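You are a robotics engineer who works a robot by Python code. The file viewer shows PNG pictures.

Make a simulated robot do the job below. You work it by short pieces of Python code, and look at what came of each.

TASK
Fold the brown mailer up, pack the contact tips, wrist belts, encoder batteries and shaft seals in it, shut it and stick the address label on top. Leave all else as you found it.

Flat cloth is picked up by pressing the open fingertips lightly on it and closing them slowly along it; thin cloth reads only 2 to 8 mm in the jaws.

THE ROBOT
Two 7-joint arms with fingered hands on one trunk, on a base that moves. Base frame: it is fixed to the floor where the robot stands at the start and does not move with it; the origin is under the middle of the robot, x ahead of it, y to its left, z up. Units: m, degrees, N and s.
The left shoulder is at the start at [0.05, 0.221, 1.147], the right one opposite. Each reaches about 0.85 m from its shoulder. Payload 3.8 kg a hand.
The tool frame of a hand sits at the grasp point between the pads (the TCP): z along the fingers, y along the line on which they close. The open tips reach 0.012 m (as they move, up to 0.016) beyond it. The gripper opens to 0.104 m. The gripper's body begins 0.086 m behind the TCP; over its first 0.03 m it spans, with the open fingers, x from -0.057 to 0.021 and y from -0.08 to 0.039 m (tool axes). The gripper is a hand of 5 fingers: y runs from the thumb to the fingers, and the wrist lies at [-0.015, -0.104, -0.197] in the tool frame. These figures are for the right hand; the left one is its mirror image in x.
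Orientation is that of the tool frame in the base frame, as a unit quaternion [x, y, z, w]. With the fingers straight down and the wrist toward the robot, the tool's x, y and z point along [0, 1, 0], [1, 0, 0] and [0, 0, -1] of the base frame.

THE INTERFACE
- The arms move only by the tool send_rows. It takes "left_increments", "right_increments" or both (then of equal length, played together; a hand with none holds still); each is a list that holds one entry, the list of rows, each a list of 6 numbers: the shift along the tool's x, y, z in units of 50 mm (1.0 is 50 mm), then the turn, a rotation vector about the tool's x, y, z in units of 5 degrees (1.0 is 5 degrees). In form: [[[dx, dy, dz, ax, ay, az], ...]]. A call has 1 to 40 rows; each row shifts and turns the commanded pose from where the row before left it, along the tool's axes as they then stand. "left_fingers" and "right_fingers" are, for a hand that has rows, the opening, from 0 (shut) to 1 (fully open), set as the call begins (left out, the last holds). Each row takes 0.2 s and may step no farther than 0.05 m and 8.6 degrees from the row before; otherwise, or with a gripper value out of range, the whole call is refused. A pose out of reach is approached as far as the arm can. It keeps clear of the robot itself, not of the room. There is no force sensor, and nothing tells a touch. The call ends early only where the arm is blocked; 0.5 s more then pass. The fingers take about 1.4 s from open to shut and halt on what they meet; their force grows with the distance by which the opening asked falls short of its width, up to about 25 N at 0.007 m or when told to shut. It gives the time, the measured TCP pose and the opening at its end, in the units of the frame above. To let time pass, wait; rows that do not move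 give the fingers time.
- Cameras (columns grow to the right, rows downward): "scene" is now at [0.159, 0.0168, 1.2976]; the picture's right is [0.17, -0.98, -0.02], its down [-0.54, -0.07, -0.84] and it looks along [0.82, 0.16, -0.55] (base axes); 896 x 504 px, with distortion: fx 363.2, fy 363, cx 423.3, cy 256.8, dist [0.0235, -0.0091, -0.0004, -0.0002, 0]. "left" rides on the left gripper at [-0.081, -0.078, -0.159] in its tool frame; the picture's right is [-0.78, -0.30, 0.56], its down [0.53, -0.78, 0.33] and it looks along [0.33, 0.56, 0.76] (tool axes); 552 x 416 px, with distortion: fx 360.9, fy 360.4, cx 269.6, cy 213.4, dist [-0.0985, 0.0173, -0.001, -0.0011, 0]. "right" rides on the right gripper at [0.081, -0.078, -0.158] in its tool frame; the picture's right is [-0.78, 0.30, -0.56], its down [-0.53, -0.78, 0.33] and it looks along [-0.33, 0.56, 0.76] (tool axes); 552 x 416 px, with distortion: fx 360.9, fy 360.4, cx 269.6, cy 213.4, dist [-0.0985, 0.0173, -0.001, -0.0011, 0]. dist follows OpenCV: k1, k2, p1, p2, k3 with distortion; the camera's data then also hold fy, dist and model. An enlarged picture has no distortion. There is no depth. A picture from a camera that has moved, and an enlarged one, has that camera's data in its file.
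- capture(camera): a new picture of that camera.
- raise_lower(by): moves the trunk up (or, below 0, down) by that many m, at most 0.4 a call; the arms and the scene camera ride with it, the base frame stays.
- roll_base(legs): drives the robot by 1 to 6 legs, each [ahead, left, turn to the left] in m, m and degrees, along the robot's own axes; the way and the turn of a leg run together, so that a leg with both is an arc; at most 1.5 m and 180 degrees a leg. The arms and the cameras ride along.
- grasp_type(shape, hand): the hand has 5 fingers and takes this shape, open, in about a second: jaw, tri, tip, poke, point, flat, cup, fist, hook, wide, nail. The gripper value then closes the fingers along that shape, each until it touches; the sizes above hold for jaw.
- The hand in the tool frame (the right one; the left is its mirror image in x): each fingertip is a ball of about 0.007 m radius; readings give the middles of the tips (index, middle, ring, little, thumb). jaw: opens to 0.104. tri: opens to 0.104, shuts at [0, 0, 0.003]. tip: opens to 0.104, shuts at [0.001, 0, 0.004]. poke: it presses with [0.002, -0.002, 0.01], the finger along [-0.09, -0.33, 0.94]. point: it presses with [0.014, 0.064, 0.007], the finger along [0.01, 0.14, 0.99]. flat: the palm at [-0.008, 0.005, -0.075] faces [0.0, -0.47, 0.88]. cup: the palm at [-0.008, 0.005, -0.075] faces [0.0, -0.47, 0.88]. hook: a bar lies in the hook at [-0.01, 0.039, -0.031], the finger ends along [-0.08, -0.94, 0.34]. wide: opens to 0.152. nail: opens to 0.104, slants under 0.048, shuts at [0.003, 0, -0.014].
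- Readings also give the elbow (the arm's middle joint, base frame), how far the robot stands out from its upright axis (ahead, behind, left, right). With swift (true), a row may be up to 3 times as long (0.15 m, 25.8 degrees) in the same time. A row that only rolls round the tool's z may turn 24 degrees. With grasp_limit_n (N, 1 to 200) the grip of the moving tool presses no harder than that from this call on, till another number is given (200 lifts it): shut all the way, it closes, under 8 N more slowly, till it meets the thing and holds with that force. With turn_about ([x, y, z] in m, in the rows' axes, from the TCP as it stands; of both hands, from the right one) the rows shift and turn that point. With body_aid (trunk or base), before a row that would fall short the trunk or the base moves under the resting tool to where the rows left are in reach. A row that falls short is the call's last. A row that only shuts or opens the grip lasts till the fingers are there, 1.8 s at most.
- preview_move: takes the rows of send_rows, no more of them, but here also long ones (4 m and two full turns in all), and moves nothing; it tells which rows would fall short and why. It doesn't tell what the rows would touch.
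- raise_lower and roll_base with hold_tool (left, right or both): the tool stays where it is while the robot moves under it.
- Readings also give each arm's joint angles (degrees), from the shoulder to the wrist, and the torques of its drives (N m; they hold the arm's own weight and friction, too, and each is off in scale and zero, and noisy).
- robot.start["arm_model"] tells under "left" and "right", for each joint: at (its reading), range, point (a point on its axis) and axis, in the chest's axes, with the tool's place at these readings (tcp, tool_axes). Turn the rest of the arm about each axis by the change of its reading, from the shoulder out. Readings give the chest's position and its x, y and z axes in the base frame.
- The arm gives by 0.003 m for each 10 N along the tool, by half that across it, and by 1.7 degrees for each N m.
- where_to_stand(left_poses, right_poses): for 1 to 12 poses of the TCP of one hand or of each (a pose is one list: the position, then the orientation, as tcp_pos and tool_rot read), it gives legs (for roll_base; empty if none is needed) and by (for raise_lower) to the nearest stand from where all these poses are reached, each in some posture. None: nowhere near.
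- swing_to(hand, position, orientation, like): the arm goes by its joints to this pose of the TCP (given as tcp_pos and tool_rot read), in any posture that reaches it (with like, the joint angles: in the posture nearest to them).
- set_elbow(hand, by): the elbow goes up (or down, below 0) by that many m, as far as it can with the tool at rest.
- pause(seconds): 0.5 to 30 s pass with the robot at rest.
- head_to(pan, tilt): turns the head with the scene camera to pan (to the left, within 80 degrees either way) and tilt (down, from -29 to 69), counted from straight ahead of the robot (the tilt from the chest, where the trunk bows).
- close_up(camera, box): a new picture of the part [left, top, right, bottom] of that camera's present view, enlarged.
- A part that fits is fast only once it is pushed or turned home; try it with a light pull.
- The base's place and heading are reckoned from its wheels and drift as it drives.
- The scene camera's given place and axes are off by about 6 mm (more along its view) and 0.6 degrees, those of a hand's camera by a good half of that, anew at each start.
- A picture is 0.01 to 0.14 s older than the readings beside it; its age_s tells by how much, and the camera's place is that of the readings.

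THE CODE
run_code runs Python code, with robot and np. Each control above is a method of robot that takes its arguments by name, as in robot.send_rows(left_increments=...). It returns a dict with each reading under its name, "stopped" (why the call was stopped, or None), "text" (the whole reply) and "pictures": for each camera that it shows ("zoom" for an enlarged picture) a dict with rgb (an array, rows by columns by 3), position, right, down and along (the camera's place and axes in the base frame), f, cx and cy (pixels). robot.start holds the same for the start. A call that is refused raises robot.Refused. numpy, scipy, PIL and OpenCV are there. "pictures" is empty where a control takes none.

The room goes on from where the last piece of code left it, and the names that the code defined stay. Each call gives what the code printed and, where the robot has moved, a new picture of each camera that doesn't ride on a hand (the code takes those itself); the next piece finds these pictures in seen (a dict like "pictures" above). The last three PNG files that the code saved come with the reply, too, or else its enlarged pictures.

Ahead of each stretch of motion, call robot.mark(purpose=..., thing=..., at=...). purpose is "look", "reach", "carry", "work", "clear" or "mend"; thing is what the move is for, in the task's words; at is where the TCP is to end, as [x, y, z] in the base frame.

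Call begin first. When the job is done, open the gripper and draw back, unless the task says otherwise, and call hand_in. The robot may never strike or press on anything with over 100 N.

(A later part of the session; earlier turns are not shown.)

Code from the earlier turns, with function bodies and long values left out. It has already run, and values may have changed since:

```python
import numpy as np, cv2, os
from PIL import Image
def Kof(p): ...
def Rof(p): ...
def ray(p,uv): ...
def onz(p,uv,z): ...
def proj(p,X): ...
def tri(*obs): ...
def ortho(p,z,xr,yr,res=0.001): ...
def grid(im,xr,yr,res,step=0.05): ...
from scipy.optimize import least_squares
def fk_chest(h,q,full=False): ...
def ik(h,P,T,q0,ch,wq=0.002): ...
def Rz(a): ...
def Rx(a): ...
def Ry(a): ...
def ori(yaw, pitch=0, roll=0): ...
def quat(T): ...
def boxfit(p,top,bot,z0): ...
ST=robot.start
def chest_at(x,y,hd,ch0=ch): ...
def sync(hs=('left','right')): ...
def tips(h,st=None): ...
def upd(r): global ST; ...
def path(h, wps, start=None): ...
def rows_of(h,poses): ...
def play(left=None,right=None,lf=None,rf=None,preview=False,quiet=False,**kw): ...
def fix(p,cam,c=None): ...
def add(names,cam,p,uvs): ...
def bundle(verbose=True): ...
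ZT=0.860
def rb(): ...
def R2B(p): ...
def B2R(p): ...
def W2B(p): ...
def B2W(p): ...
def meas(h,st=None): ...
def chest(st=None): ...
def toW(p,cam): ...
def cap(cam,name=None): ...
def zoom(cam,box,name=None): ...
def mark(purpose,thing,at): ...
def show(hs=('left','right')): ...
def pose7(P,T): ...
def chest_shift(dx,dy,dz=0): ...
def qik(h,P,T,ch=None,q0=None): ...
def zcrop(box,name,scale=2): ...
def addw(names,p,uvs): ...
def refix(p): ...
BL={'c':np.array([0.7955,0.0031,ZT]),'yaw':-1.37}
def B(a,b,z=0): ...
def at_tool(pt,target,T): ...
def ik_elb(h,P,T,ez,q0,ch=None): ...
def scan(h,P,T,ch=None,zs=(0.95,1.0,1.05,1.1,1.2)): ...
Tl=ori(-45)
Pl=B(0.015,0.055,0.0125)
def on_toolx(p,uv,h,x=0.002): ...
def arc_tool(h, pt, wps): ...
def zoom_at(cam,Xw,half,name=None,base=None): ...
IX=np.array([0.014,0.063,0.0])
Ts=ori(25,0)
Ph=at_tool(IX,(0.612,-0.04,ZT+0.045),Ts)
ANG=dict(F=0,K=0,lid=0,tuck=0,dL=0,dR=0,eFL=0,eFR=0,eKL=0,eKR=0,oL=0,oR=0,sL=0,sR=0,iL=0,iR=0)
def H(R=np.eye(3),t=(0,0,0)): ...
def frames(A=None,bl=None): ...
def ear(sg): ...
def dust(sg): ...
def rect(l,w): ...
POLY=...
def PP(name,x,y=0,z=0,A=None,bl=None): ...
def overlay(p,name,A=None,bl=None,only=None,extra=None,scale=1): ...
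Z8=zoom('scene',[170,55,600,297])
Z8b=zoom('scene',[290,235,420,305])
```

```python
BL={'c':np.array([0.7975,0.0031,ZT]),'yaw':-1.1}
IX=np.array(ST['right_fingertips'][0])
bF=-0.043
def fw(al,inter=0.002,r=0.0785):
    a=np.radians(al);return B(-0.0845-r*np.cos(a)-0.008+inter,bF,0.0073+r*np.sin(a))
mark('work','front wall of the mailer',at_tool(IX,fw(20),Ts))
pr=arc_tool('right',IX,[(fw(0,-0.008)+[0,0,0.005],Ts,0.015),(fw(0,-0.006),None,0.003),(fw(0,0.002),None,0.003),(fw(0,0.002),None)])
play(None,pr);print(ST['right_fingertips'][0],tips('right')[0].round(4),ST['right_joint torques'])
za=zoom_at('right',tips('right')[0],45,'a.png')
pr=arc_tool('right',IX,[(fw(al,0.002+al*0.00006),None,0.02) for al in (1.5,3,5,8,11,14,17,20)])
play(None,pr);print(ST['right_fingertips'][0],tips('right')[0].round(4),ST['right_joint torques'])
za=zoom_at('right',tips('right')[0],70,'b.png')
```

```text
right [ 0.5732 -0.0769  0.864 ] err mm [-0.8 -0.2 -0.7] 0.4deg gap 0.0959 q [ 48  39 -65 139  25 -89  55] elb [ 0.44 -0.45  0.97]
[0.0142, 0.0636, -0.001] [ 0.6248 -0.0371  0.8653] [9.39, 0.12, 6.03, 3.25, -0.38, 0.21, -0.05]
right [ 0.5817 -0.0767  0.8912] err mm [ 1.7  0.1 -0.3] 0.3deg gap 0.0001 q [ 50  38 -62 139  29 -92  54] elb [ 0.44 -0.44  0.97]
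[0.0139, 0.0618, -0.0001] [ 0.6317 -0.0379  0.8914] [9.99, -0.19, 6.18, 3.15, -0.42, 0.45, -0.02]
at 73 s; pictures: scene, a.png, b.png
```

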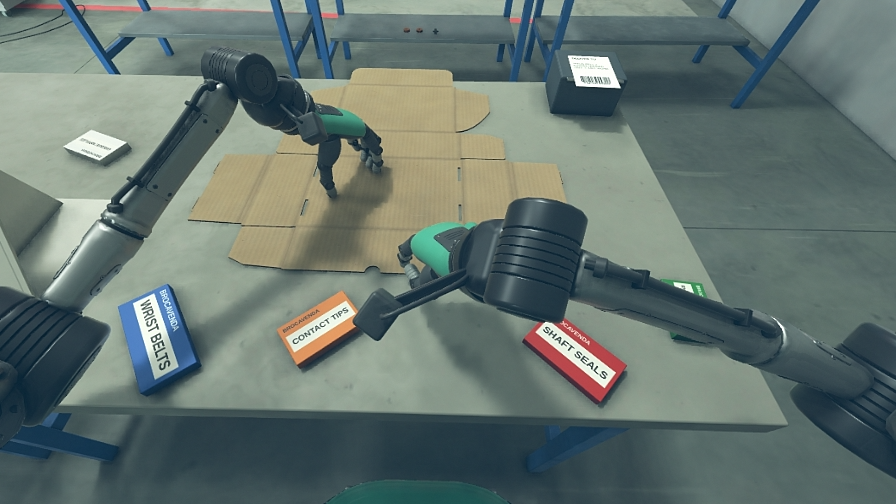

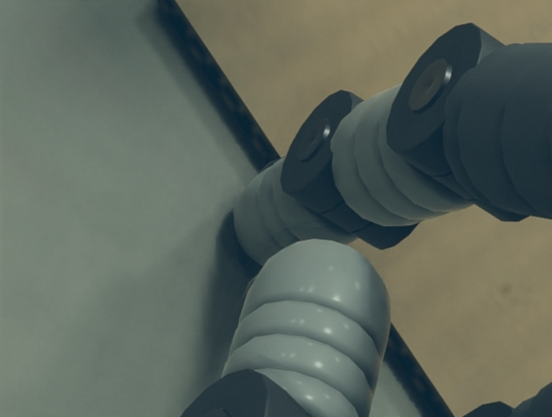

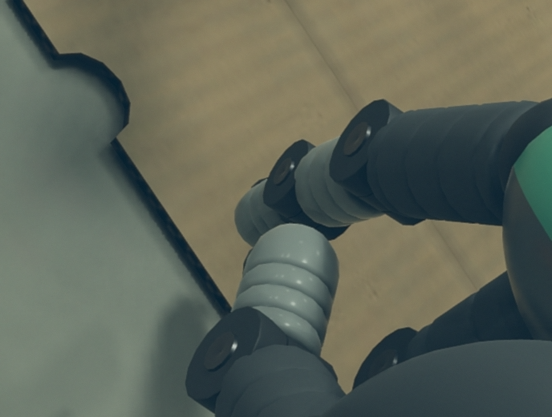

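```python
IX=np.array([0.0139,0.0618,0.0])
mark('mend','front wall of the mailer',at_tool(IX,fw(0,0.004),Ts))
def rep(h='right',i=0): print(np.array(ST[h+'_fingertips'][i]),tips(h)[i].round(4),ST[h+'_joint torques'])
pr=arc_tool('right',IX,[(fw(0,-0.008)+[0,0,0.006],Ts,0.012),(fw(0,-0.005),None,0.003),(fw(0,0.002),None,0.003)])
play(None,pr);rep()
play(None,arc_tool('right',IX,[(fw(0,0.005),None,0.0015)]));rep();show(['left'])
za=zoom_at('right',tips('right')[0],45,'a.png')
Z8b=zoom('scene',[290,235,420,305]);overlay(Z8b,'b.png')
```

```text
right [ 0.5778 -0.0759  0.867 ] err mm [ 0.3 -0.5 -0.3] 0.2deg gap 0.0959 q [ 49  39 -65 138  26 -89  54] elb [ 0.43 -0.44  0.97]
[0.014  0.0613 0.0003] [ 0.6274 -0.0372  0.8668] [9.44, 1.11, 6.6, 3.26, -1.0, 0.58, 0.01]
right [ 0.58   -0.0753  0.8677] err mm [-0.6  0.1  0.4] 0.2deg gap 0.0959 q [ 49  39 -65 138  26 -89  54] elb [ 0.44 -0.45  0.97]
[0.014  0.0613 0.0003] [ 0.6295 -0.0365  0.8675] [10.16, 0.38, 6.77, 2.96, -1.26, 0.59, 0.04]
left [0.8121 0.0563 0.8738] err mm [ 0.3 -1.4  2.3] 0.3deg gap 0.0752 q [ 51  28 -33  89  54 -76 -14] elb [0.47 0.29 0.97]
at 76 s; pictures: scene, a.png, b.png
```

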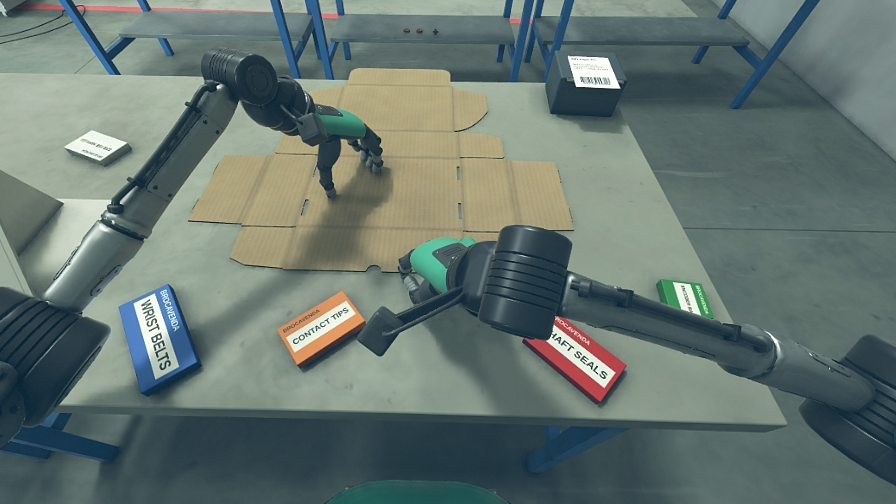

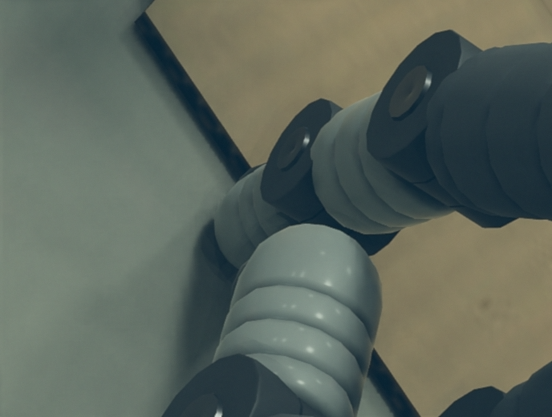

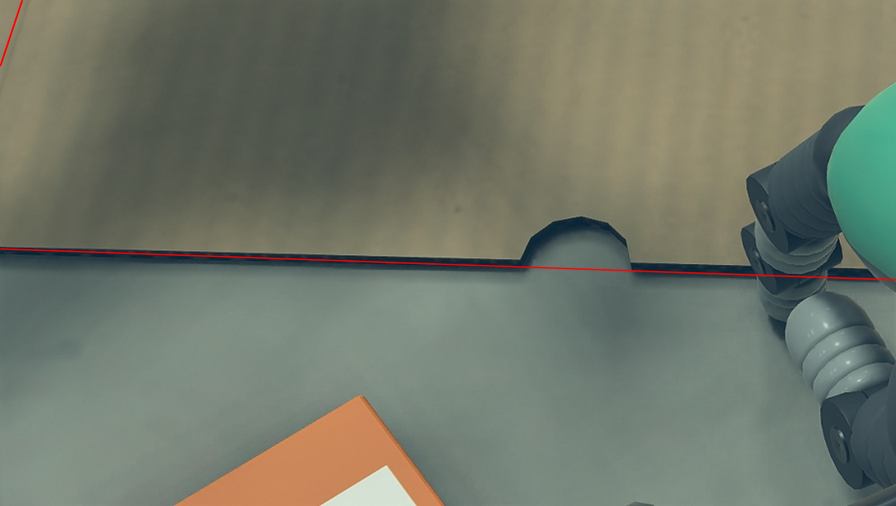

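```python
mark('work','front wall of the mailer',at_tool(IX,fw(20,0.008),Ts))
play(path('left',[(Pl+[0,0,-0.0035],Tl,0.0015)]),arc_tool('right',IX,[(fw(0,0.005)+[0,0,-0.002],None,0.001)]))
print(tips('left')[[0,1,4]].round(4),ST['left_joint torques']);rep()
play(None,arc_tool('right',IX,[(fw(0,0.0075)+[0,0,-0.002],None,0.0015),(fw(0,0.008)+[0,0,0.004],None,0.002)]));rep();show(['left'])
za=zoom_at('right',tips('right')[0],45,'a.png')
Z8b=zoom('scene',[290,235,420,305]);overlay(Z8b,'b.png')
```

```text
left [0.8121 0.0562 0.8737] err mm [ 0.3 -1.5  4.7] 0.2deg gap 0.0742 q [ 51  28 -33  89  54 -76 -14] elb [0.47 0.28 0.97]
right [ 0.5792 -0.076   0.8655] err mm [-1.4 -0.6  0.2] 0.5deg gap 0.0959 q [ 48  39 -65 138  26 -88  54] elb [ 0.43 -0.45  0.97]
[[0.8391 0.0212 0.8701]
 [0.8508 0.0327 0.8707]
 [0.7816 0.0883 0.8703]] [8.39, 3.13, 2.01, 1.63, -0.02, -0.02, -0.03]
[ 0.0126  0.0623 -0.0005] [ 0.6302 -0.038   0.8664] [9.5, 1.46, 6.78, 2.73, -1.35, 0.69, 0.06]
right [ 0.5815 -0.0767  0.8698] err mm [-2.1 -1.2 -1.5] 0.3deg gap 0.0959 q [ 49  39 -64 138  27 -89  54] elb [ 0.44 -0.44  0.97]
[ 0.0138  0.0618 -0.0005] [ 0.6314 -0.0378  0.8702] [11.47, 0.0, 7.83, 3.07, -1.44, 0.8, 0.07]
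left [0.8127 0.0566 0.8736] err mm [ 0.9 -1.1  4.6] 0.2deg gap 0.0742 q [ 51  28 -33  89  54 -76 -14] elb [0.47 0.28 0.97]
at 78 s; pictures: scene, a.png, b.png
```

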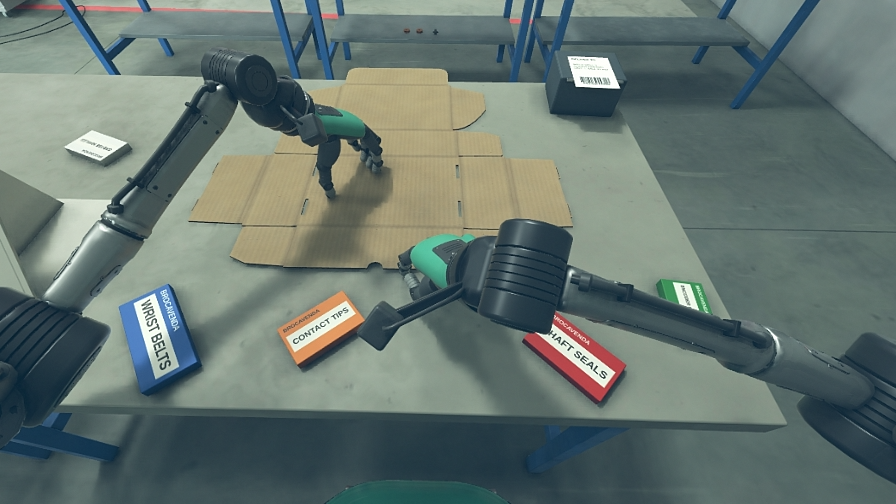

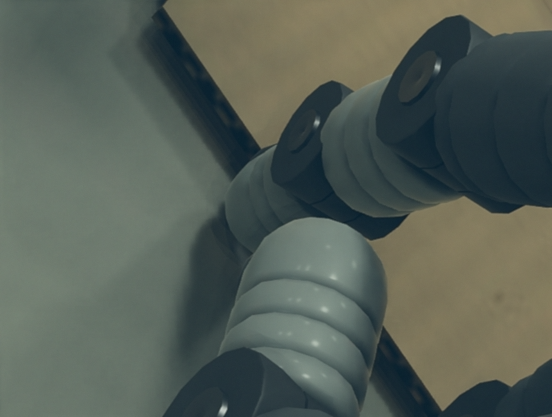

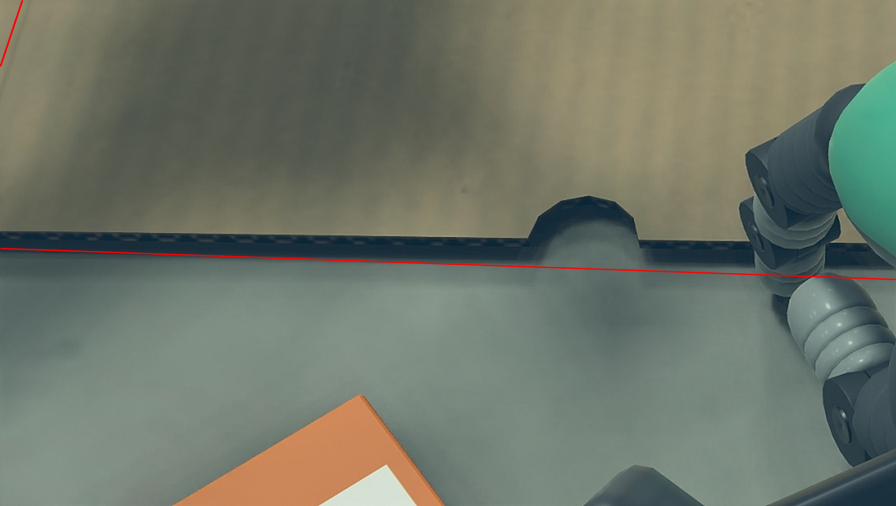

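```python
pr=arc_tool('right',IX,[(fw(al,0.008+al*0.00012)+[0,0,-0.002],None,0.02) for al in (6,8,10.5,13,16,19,22,26,30)])
play(None,pr);rep();show(['left'])
za=zoom_at('right',tips('right')[0],70,'a.png')
Z8=zoom('scene',[170,130,520,320]);overlay(Z8,'b.png',dict(F=30))
```

```text
right [ 0.5979 -0.077   0.905 ] err mm [ 0.2 -1.2  0.5] 0.1deg gap 0.0959 q [ 53  37 -60 137  33 -93  52] elb [ 0.46 -0.44  0.98]
[ 0.0138  0.0618 -0.0005] [ 0.6481 -0.0383  0.9056] [10.52, -0.7, 6.6, 2.93, -0.45, 0.47, 0.0]
left [0.8128 0.0566 0.8747] err mm [ 1.  -1.1  5.7] 0.2deg gap 0.0742 q [ 51  28 -33  89  54 -76 -14] elb [0.47 0.28 0.97]
at 81 s; pictures: scene, a.png, b.png
```

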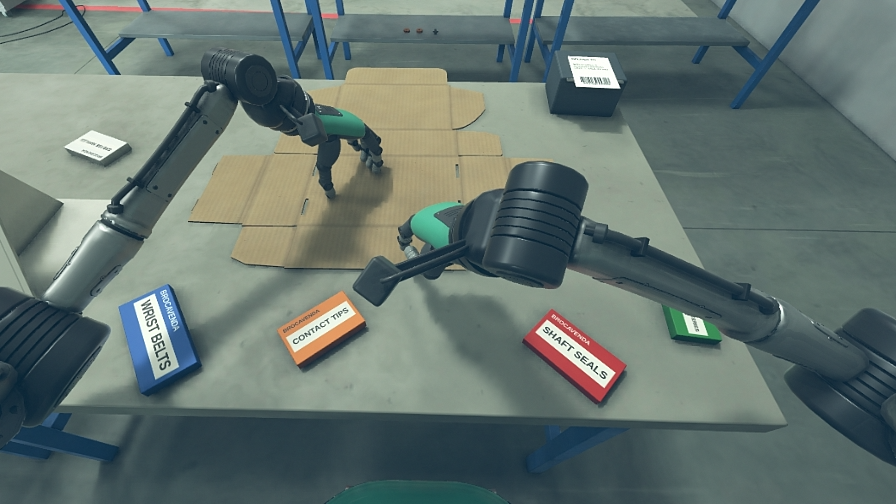

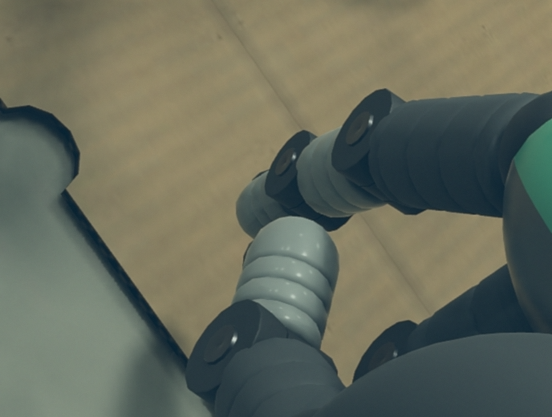

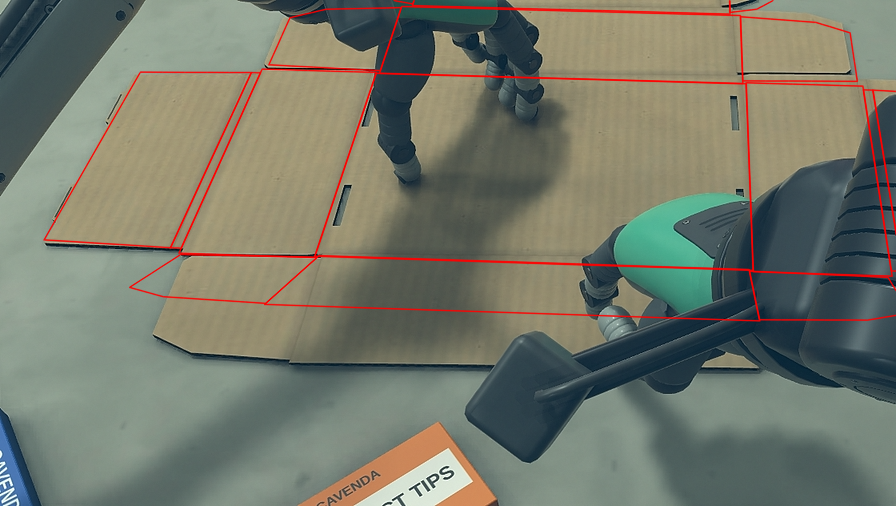

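```python
from scipy.ndimage import map_coordinates, gaussian_filter
def cardness(p):
    im=gaussian_filter(p['rgb'].astype(float),(0.7,0.7,0));s=im.sum(2)+25
    return (im[...,0]-im[...,2])/s
def fit(ps,free,A=None,only=None,win=(10,6,3),pose=True,verbose=True):
    if isinstance(ps,dict): ps=[ps]
    A={**ANG,**(A or {})};cs=[cardness(p) for p in ps]
    x=np.r_[BL['c'][:2]*1000,BL['yaw'],[A[k] for k in free]];x0=x.copy()
    S=[]
    for k,poly in POLY.items():
        if only and k not in only: continue
        for i in range(len(poly)):
            a=np.array(poly[i]);b=np.array(poly[(i+1)%len(poly)]);L=np.linalg.norm(b-a)
            if L<0.02: continue
            n=int(L/0.008)
            for s in (np.arange(n)+0.5)/n: S.append((k,a+(b-a)*s,(b-a)/L))
    def un(x): return {**A,**dict(zip(free,x[3:]))},{'c':np.array([x[0]/1000,x[1]/1000,ZT]),'yaw':x[2]}
    def pts(x,S,off=0):
        f=frames(*un(x));return np.array([(f[k]@np.r_[q+off*d,0.0015,1])[:3] for k,q,d in S])
    for w in win:
        M=[]
        for p,c in zip(ps,cs):
            uv=proj(p,pts(x,S));t=proj(p,pts(x,S,0.002))-uv;t/=np.linalg.norm(t,axis=1,keepdims=True)+1e-9;n=np.c_[-t[:,1],t[:,0]]
            o=np.arange(-w-2,w+2.1,0.5);G=uv[:,None]+n[:,None]*o[None,:,None]
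            v=map_coordinates(c,[G[...,1],G[...,0]],order=1,cval=np.nan);g=np.abs(v[:,4:]-v[:,:-4]);hi=np.maximum(v[:,4:],v[:,:-4])
            g=np.where(hi>0.06,g,0);ok=~np.isnan(v).any(1);g[~ok]=0;j=np.nanargmax(np.nan_to_num(g),1);ok&=g[np.arange(len(j)),j]>0.04
            M.append(([s for s,k in zip(S,ok) if k],(uv+n*o[j+2][:,None])[ok],n[ok]))
        def f(x):
            r=[((proj(p,pts(x,Sg))-m)*n).sum(1) for p,(Sg,m,n) in zip(ps,M) if len(Sg)>1]
            return np.r_[np.concatenate(r),(x[:3]-x0[:3])*(0.05 if pose else 30),(x[3:]-x0[3:])*0.02]
        s=least_squares(f,x,loss='cauchy',f_scale=1.0);x=s.x
    A2,bl=un(x)
    if verbose: print('fit c',bl['c'][:2].round(4),'yaw %.2f'%bl['yaw'],{k:round(float(A2[k]),1) for k in free},'n',len(s.fun),'med %.2f'%np.median(np.abs(s.fun)))
    BL.update(bl);ANG.update(A2)
BL['yaw']=0.0;BL['c'][0]=0.799
Z8=zoom('scene',[170,55,600,297])
fit(Z8,['F'],win=(8,5,3,3));overlay(Z8,'a.png')
Z8b=zoom('scene',[220,225,360,295],'b.png')
```

```text
fit c [0.8033 0.0041] yaw 0.52 {'F': 1.3} n 215 med 0.54
at 81 s; pictures: a.png, b.png
```

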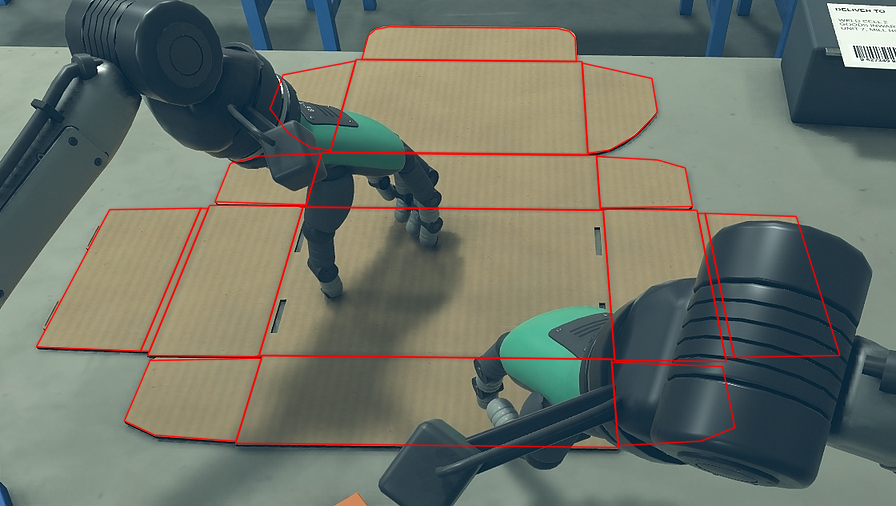

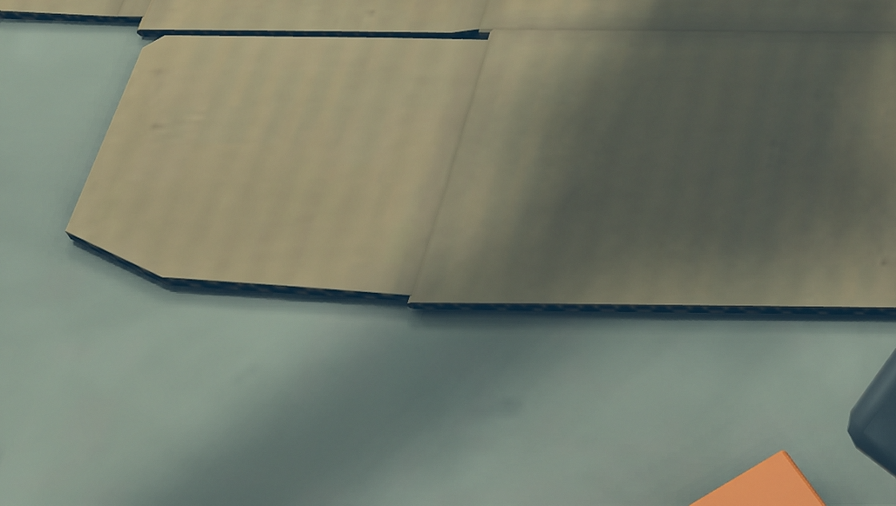

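```python
bF=-0.024
def fw(al,inter=0.002,r=0.0785):
    a=np.radians(al);return B(-0.0845-r*np.cos(a)-0.0075+inter,bF,0.0058+r*np.sin(a))
mark('mend','front wall of the mailer',at_tool(IX,fw(17,0.007),Ts))
pr=arc_tool('right',IX,[(fw(0,-0.007)+[0,0,0.008],Ts,0.013),(fw(0,-0.004),None,0.004),(fw(0,0.004),None,0.003)])
play(path('left',[(Pl+[0,0,-0.0075],Tl,0.001)]),pr);rep();print(ST['left_joint torques'])
pr=arc_tool('right',IX,[(fw(al,0.004+al*0.0002),None,0.02) for al in (1.5,3.5,6,8.5,11,14,17)])
play(None,pr);rep();show(['left'])
za=zoom_at('right',tips('right')[0],70,'a.png')
Z8=zoom('scene',[170,130,520,320],'b.png')
```

```text
left [0.8127 0.0564 0.8746] err mm [ 0.8 -1.3  9.6] 0.4deg gap 0.0737 q [ 51  28 -33  88  54 -76 -14] elb [0.47 0.28 0.97]
right [ 0.5849 -0.0605  0.8664] err mm [-2.  -0.4  0.6] 0.5deg gap 0.0959 q [ 50  36 -66 135  25 -89  55] elb [ 0.45 -0.43  0.97]
[0.014  0.0599 0.0012] [ 0.6331 -0.0223  0.8656] [9.46, 1.16, 6.67, 2.74, -1.15, 0.42, 0.02]
[4.75, 3.18, 0.53, 1.33, -0.12, -0.52, -0.01]
right [ 0.5925 -0.0607  0.8886] err mm [-1.2 -0.5 -0.2] 0.3deg gap 0.0 q [ 52  34 -64 135  29 -92  54] elb [ 0.46 -0.43  0.97]
[ 0.0132  0.0637 -0.0006] [ 0.6447 -0.0219  0.8894] [9.96, -1.0, 6.13, 3.42, -0.58, 0.57, 0.04]
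left [0.8132 0.0564 0.8746] err mm [ 1.3 -1.4  9.6] 0.4deg gap 0.0738 q [ 51  28 -33  88  54 -76 -14] elb [0.47 0.28 0.97]
at 85 s; pictures: scene, a.png, b.png
```

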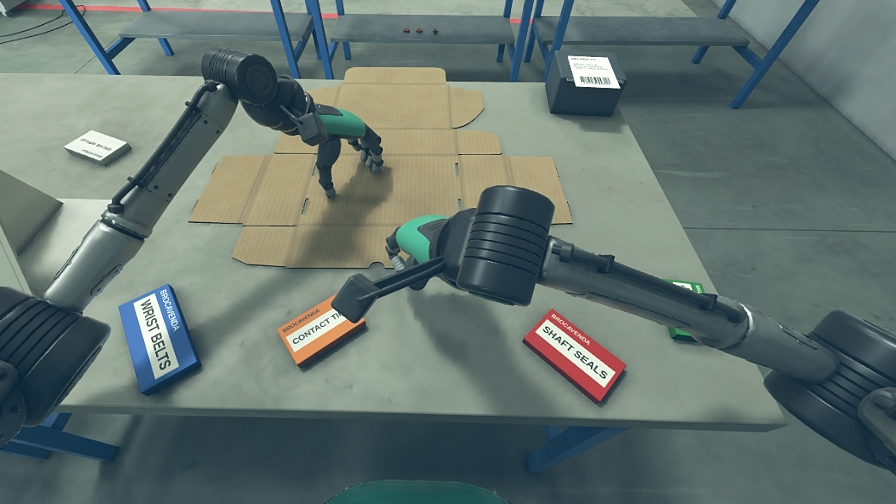

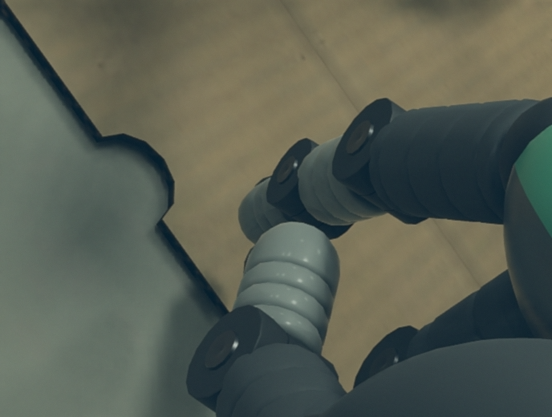

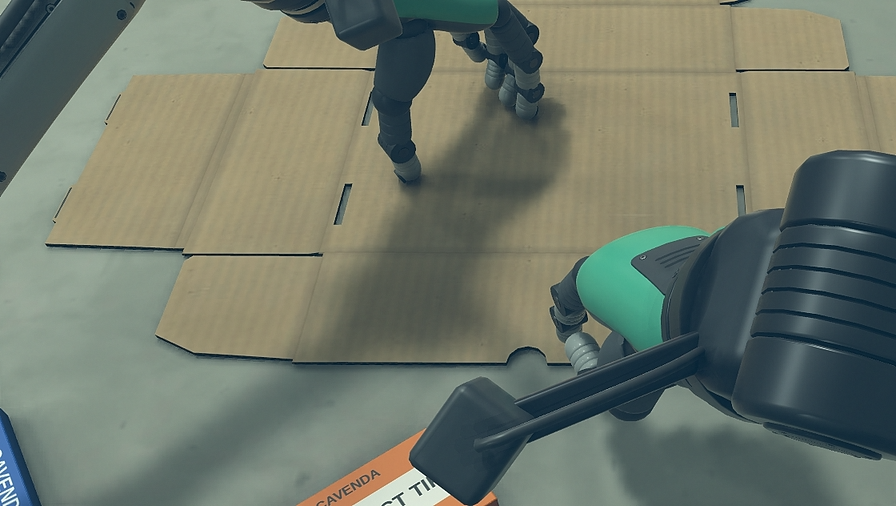

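```python
Z8=zoom('scene',[170,55,600,297]);fit(Z8,['F'],win=(6,4,3))
Z8b=zoom('scene',[220,225,360,295],'b.png')
IX=np.array([0.0135,0.0630,-0.0005])
q=None
for yaw,roll in ((60,4),(90,8),(90,-15),(90,-40)):
    T=ori(yaw,0,roll);q=qik('right',at_tool(IX,(0.635,-0.022,ZT+0.007),T),T,q0=q)
```

```text
fit c [0.805  0.0038] yaw 1.06 {'F': 0.8} n 223 med 0.55
right [ 0.615 -0.083  0.866] [ 49.  44. -54. 124.  61. -69.   6.] err 0.000 0.0 elbow [ 0.43 -0.47  0.99] wrist [ 0.59 -0.19  1.06]
right [ 0.648 -0.085  0.865] [ 55.  32. -51. 101.  84. -81. -35.] err 0.000 0.0 elbow [ 0.47 -0.42  0.98] wrist [ 0.69 -0.19  1.06]
right [ 0.648 -0.085  0.87 ] [ 49.  40. -51. 119.  66. -69. -34.] err 0.000 0.0 elbow [ 0.44 -0.45  0.98] wrist [ 0.61 -0.19  1.06]
right [ 0.646 -0.085  0.875] [ 38.  47. -53. 134.  36. -56. -32.] err 0.000 0.0 elbow [ 0.39 -0.48  0.97] wrist [ 0.53 -0.19  1.04]
at 85 s; pictures: b.png
```

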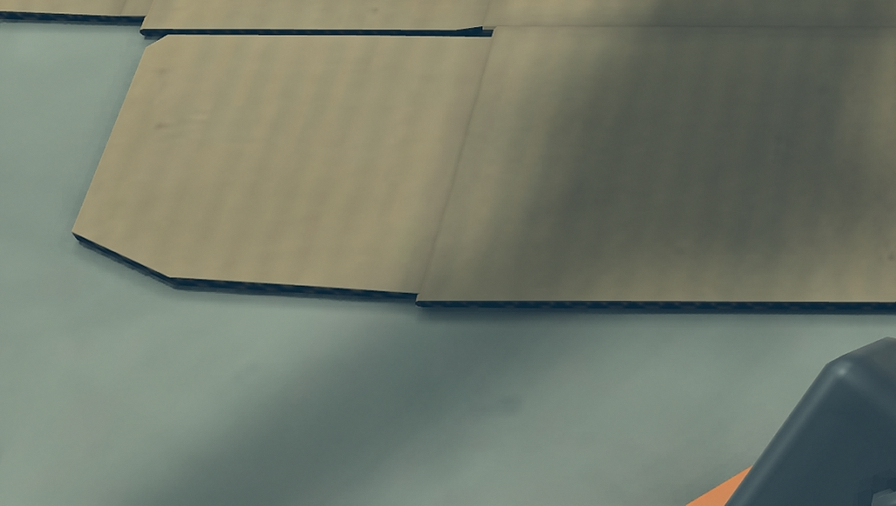

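```python
bF=-0.026
def fe(dx,z): return B(-0.163+dx,bF,z)
mark('mend','front wall of the mailer',at_tool(IX,fe(-0.003,0.008),ori(92,0,-40)))
pr=arc_tool('right',IX,[(fe(-0.016,0.014),ori(92,0,8),0.012),(fe(-0.012,0.006),None,0.004),(fe(-0.003,0.006),None,0.003)])
play(None,pr);rep()
pr=arc_tool('right',IX,[(fe(-0.002,0.0065),ori(92,0,-16),0.003,4)])
play(None,pr);rep()
za=zoom_at('right',tips('right')[0],60,'a.png');zb=zoom_at('scene',tips('right')[0],40,'b.png')
```

```text
right [ 0.6532 -0.0873  0.8628] err mm [-1.7  0.4 -0.8] 0.4deg gap 0.0961 q [ 60  35 -58  98  90 -77 -38] elb [ 0.48 -0.43  1.  ]
[0.0149 0.0634 0.0004] [ 0.6364 -0.0244  0.8649] [14.53, 1.04, 8.03, 3.07, 0.4, 0.75, 0.06]
right [ 0.6537 -0.0882  0.8707] err mm [-2.1 -0.5  1. ] 0.4deg gap 0.0961 q [ 56  44 -58 118  70 -63 -36] elb [ 0.45 -0.47  1.  ]
[0.0141 0.0621 0.0001] [ 0.6376 -0.0267  0.8666] [12.11, 2.28, 8.29, 2.07, -0.6, 1.41, -0.02]
at 90 s; pictures: scene, a.png, b.png
```

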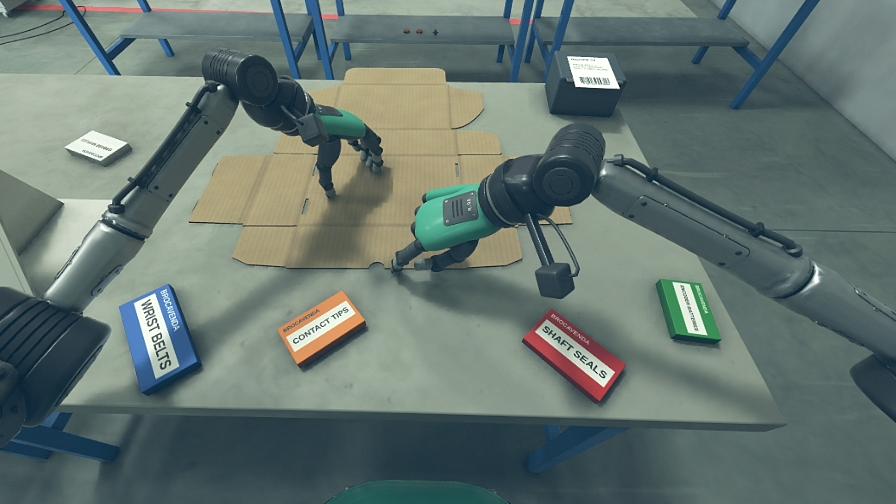

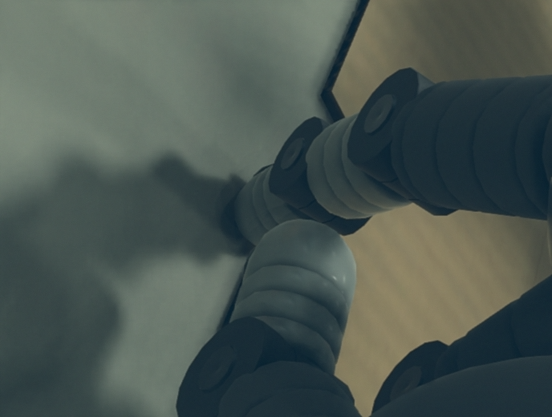

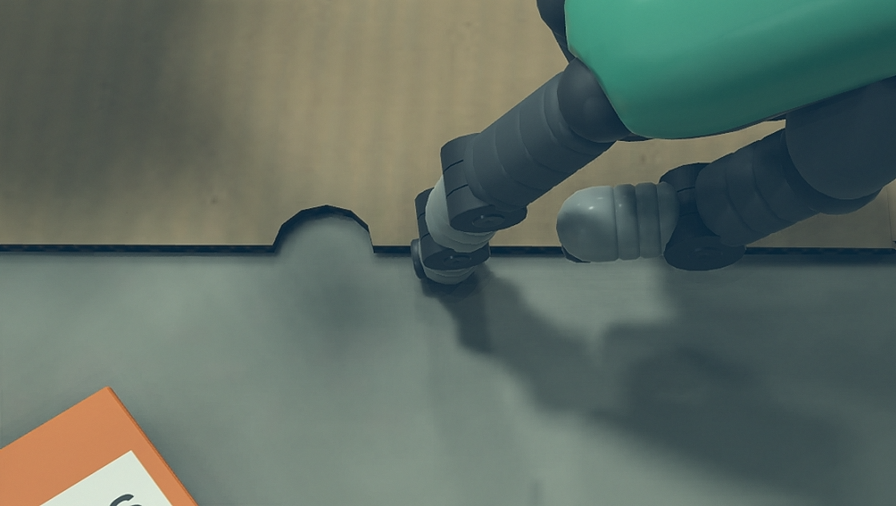

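```python
P,T=meas('right')
for nm,u1,u2 in (('DIP',(292,153),(456,256)),('PIP',(378,113),(487,214))):
    J,e=tri((za,u1),(zb,u2));print(nm,(T.T@(J-P)).round(4),e)
zc=zoom_at('scene',tips('right')[0]+[0,0,0.008],22,'a.png')
zd=zoom_at('right',tips('left')[0]+[0,0,0.008],30,'b.png')
L9=cap('left','l.png');print(proj(L9,tips('right')[0]))
```

```text
DIP [ 0.0212  0.0593 -0.0163] [0.0007, 0.0007]
PIP [ 0.0209  0.0518 -0.0405] [0.0009, 0.0009]
[798.70764587 175.93859629]
at 90 s; pictures: a.png, b.png, l.png
```

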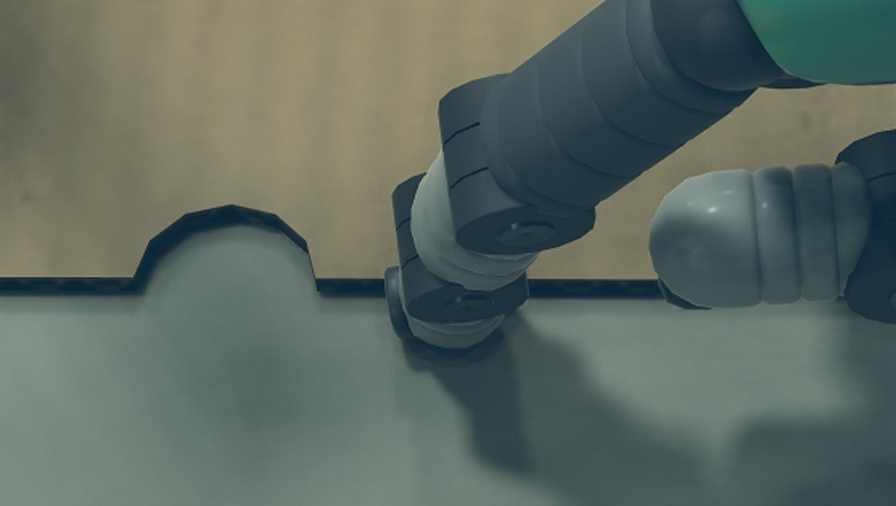

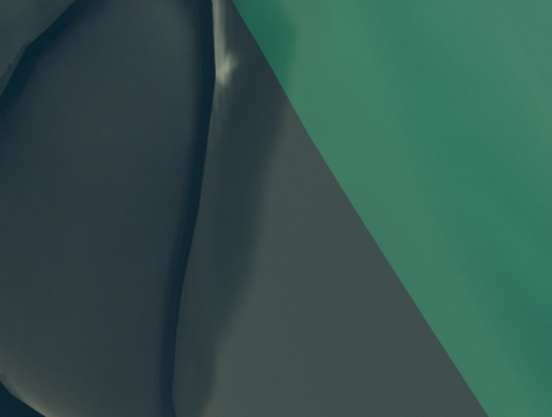

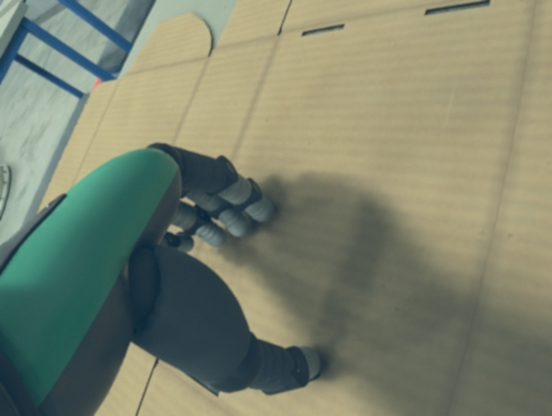

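```python
Z8=zoom('scene',[170,55,600,297]);fit(Z8,['F'],win=(6,4,3))
Te=ori(90+BL['yaw'],-3,0)
aE=-0.120
def er(al,inter,r=0.079):
    a=np.radians(al);return B(aE,-0.1257-r*np.cos(a)-0.0075+inter,0.0056+r*np.sin(a))
mark('mend','right front ear of the mailer',at_tool(IX,er(20,0.005),Te))
pr=arc_tool('right',IX,[(fe(-0.012,0.022),None,0.01),(er(0,-0.010)+[0,0,0.016],Te,0.035),(er(0,-0.007),None,0.006),(er(0,0.003),None,0.0035)])
play(None,pr);rep()
za=zoom_at('scene',tips('right')[0]+[0,0,0.008],25,'a.png')
pr=arc_tool('right',IX,[(er(al,0.003+al*0.0001),None,0.02) for al in (2,5,8,12,16,20)])
play(None,pr);rep()
zb=zoom_at('scene',tips('right')[0]+[0,0.02,0],50,'b.png')
```

```text
fit c [0.805  0.0041] yaw 1.05 {'F': 0.4} n 227 med 0.53
right [ 0.7035 -0.2709  0.8686] err mm [-0.1 -0.9  0.2] 0.2deg gap 0.0961 q [ 58  54 -50  94  98 -80 -61] elb [ 0.43 -0.51  1.04]
[0.0141 0.0621 0.0001] [ 0.6883 -0.2091  0.8655] [12.18, 4.1, 7.69, 2.76, 0.85, 0.48, -0.01]
right [ 0.703  -0.2636  0.8957] err mm [-0.4 -0.4  0.3] 0.1deg gap 0.0001 q [ 61  54 -49  96  99 -82 -58] elb [ 0.43 -0.5   1.05]
[0.0133 0.0631 0.0002] [ 0.6884 -0.2009  0.8922] [13.2, 3.02, 8.13, 2.52, 0.87, 0.37, 0.0]
at 95 s; pictures: scene, a.png, b.png
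```

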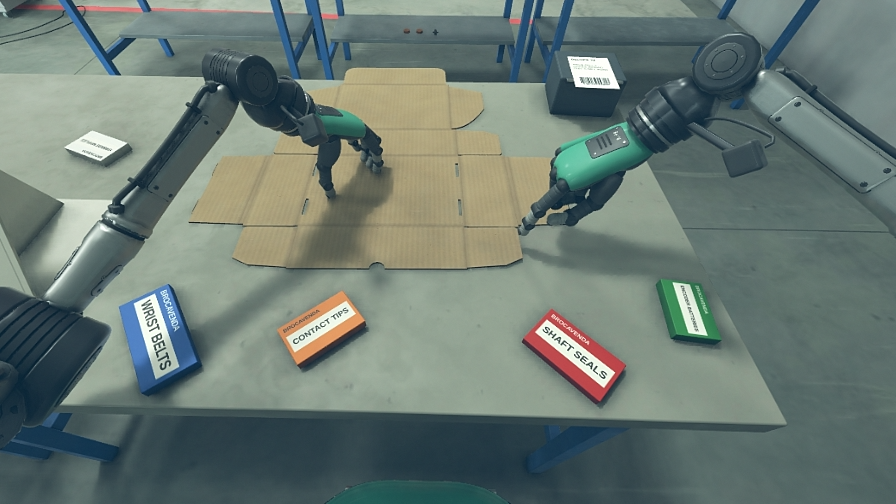

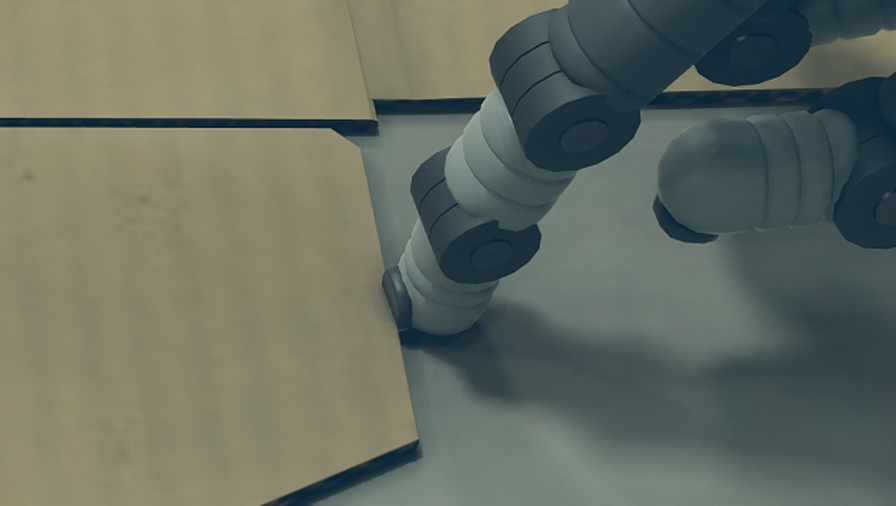

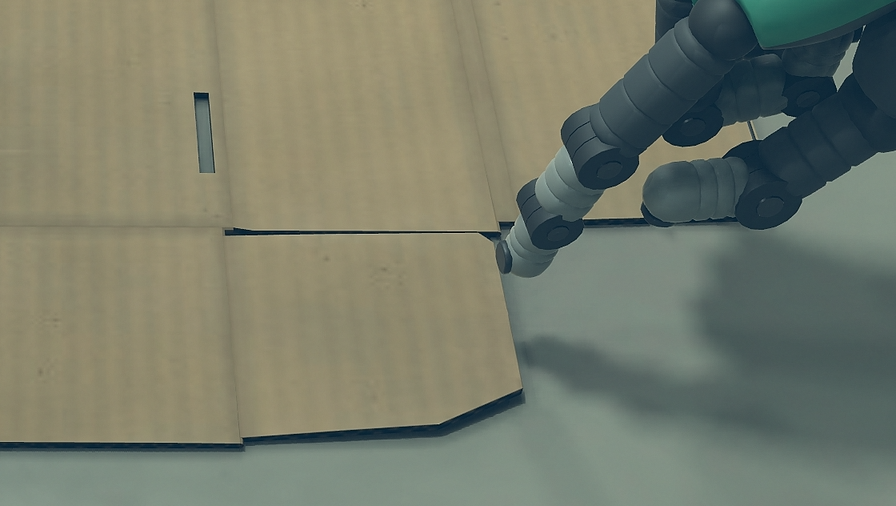

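```python
def ear_ang(guess,name=None):
    z=zoom('scene',[420,170,590,280])
    best=None
    c=cardness(z)
    # the ear's two front corners: search the angle whose outline fits best
    for al in np.arange(0,guess+12,0.5):
        A={'eFR':al}
        Q=np.array([PP('eFR',x,y,0.0015,A) for x,y in np.r_[np.linspace((0.02,-0.0755),(0.055,-0.0726),12),np.linspace((0.055,-0.0726),(0.079,-0.061),12)]])
        uv=proj(z,Q);v=map_coordinates(c,[uv[:,1]-2.5,uv[:,0]],order=1)-map_coordinates(c,[uv[:,1]+2.5,uv[:,0]],order=1)
        if best is None or v.mean()>best[0]: best=(v.mean(),al)
    if name: Image.fromarray(z['rgb']).save(name)
    return best
print(ear_ang(3))
mark('mend','right front ear of the mailer',at_tool(IX,er(25,0.008),Te))
pr=arc_tool('right',IX,[(er(0,-0.005)+[0,0,0.008],Te,0.012),(er(0,-0.003),None,0.005),(er(0,0.006),None,0.0035)])
play(None,pr);rep();print(ear_ang(3))
za=zoom_at('scene',tips('right')[0]+[0,0,0.008],25,'a.png')
last=0
for al in (5,10,16):
    play(None,arc_tool('right',IX,[(er(al,0.006+al*0.00012),None,0.0035)]));rep()
    e=ear_ang(al);print(al,e)
    if e[1]<al-4: break
    zb=zoom_at('scene',tips('right')[0]+[0,0.01,0],30,'b.png')
zc=zoom_at('scene',tips('right')[0]+[0,0.02,0],50,'c.png')
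```

```text
(np.float64(0.2920675248535936), np.float64(0.0))
right [ 0.7034 -0.2681  0.8695] err mm [-0.1 -1.2  1.1] 0.3deg gap 0.0958 q [ 58  54 -49  94  98 -80 -61] elb [ 0.42 -0.51  1.04]
[0.0139 0.0598 0.0016] [ 0.6883 -0.2088  0.865 ] [12.16, 2.51, 6.96, 2.53, 0.82, 0.53, -0.04]
(np.float64(0.2671964484155917), np.float64(0.0))
right [ 0.7013 -0.2686  0.8753] err mm [-2.2 -2.5  0. ] 0.1deg gap 0.0958 q [ 58  54 -49  95  98 -81 -60] elb [ 0.43 -0.51  1.04]
[0.0138 0.0608 0.0008] [ 0.6862 -0.2082  0.8712] [13.46, 2.58, 8.19, 3.38, 1.52, 0.86, 0.1]
5 (np.float64(0.2813435881912698), np.float64(2.5))
right [ 0.7025 -0.2665  0.8815] err mm [-0.9 -1.9 -0.6] 0.2deg gap 0.0958 q [ 59  54 -49  95  98 -82 -60] elb [ 0.43 -0.51  1.04]
[0.014  0.0612 0.0004] [ 0.6872 -0.2057  0.8778] [12.39, 1.38, 7.95, 3.82, 1.71, 1.33, 0.15]
10 (np.float64(0.25088006785627437), np.float64(7.5))
right [ 0.7031 -0.2619  0.8888] err mm [-0.3  0.1 -1.4] 0.1deg gap 0.0 q [ 61  54 -50  95  99 -82 -59] elb [ 0.43 -0.5   1.05]
[ 0.0139  0.0714 -0.0029] [ 0.6878 -0.1907  0.888 ] [13.46, 3.66, 8.18, 2.65, 0.78, 0.51, 0.05]
16 (np.float64(0.013278670872847892), np.float64(0.0))
at 100 s; pictures: scene, a.png, b.png, c.png
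```

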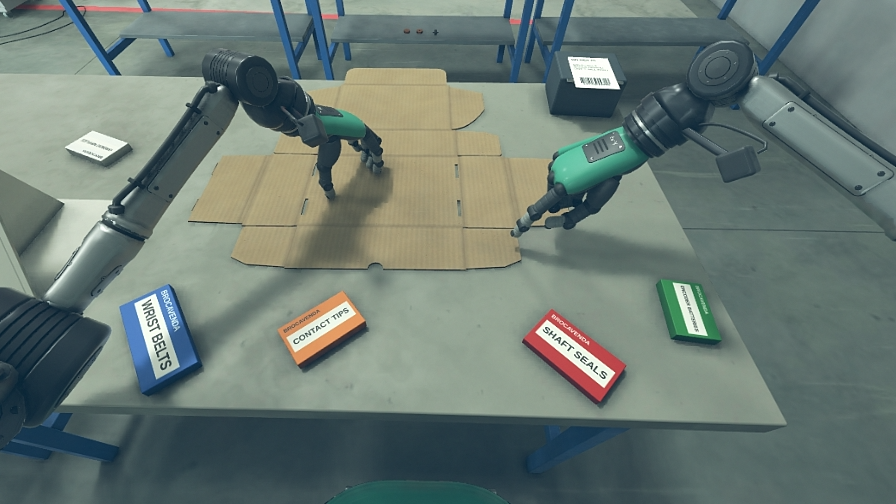

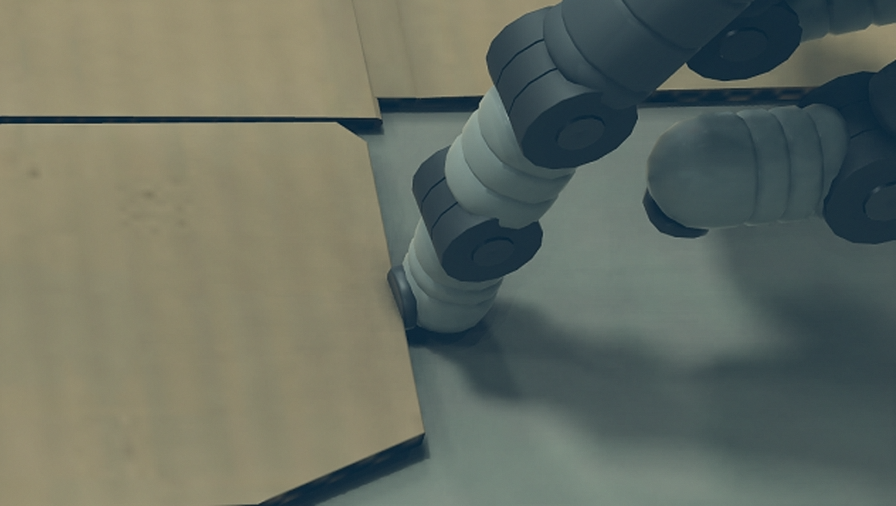

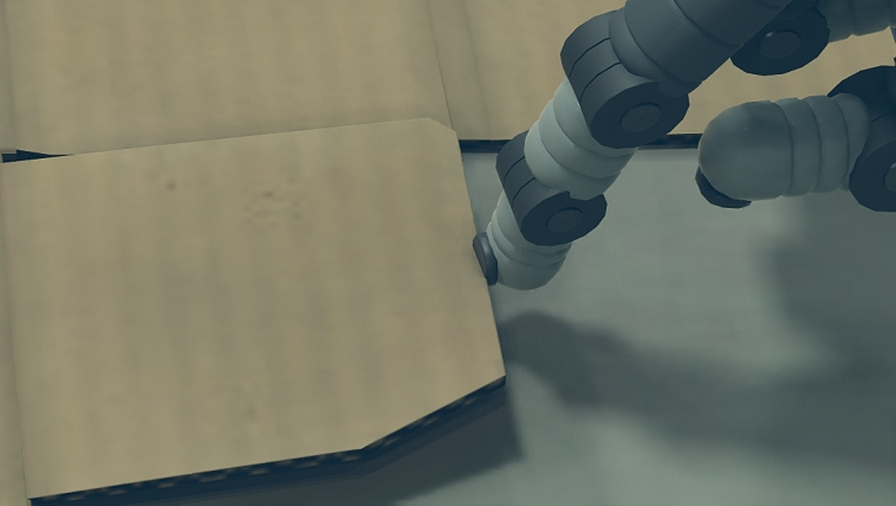

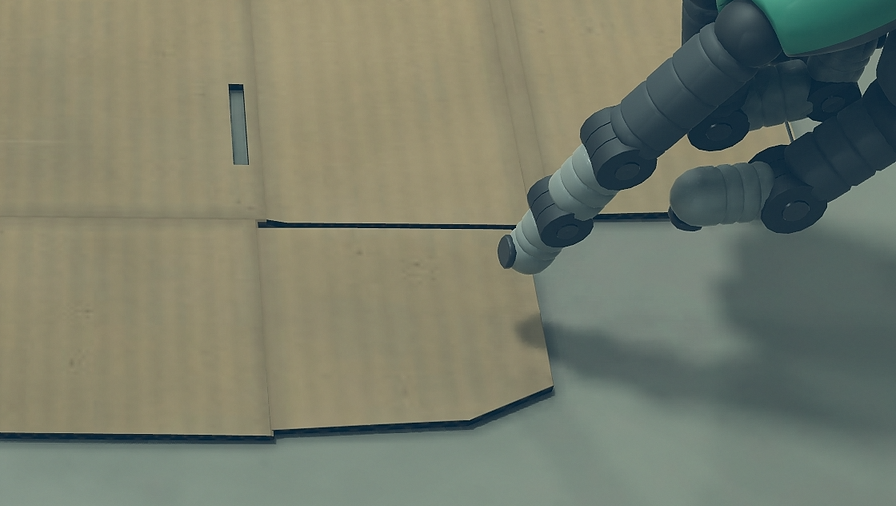

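```python
ANG['eFR']=0
Z9=zoom('scene',[170,55,600,297]);fit(Z9,[],win=(6,4,3))
Zd=zoom('scene',[520,40,680,130],'a.png')
S9=cap('scene')
xr=(0.42,1.2);yr=(-0.52,0.45)
Image.fromarray(grid(ortho(S9,ZT,xr,yr,0.001),xr,yr,0.001)).save('b.png')
```

```text
fit c [0.8044 0.0055] yaw 0.60 {} n 247 med 0.50
at 100 s; pictures: a.png, b.png
```

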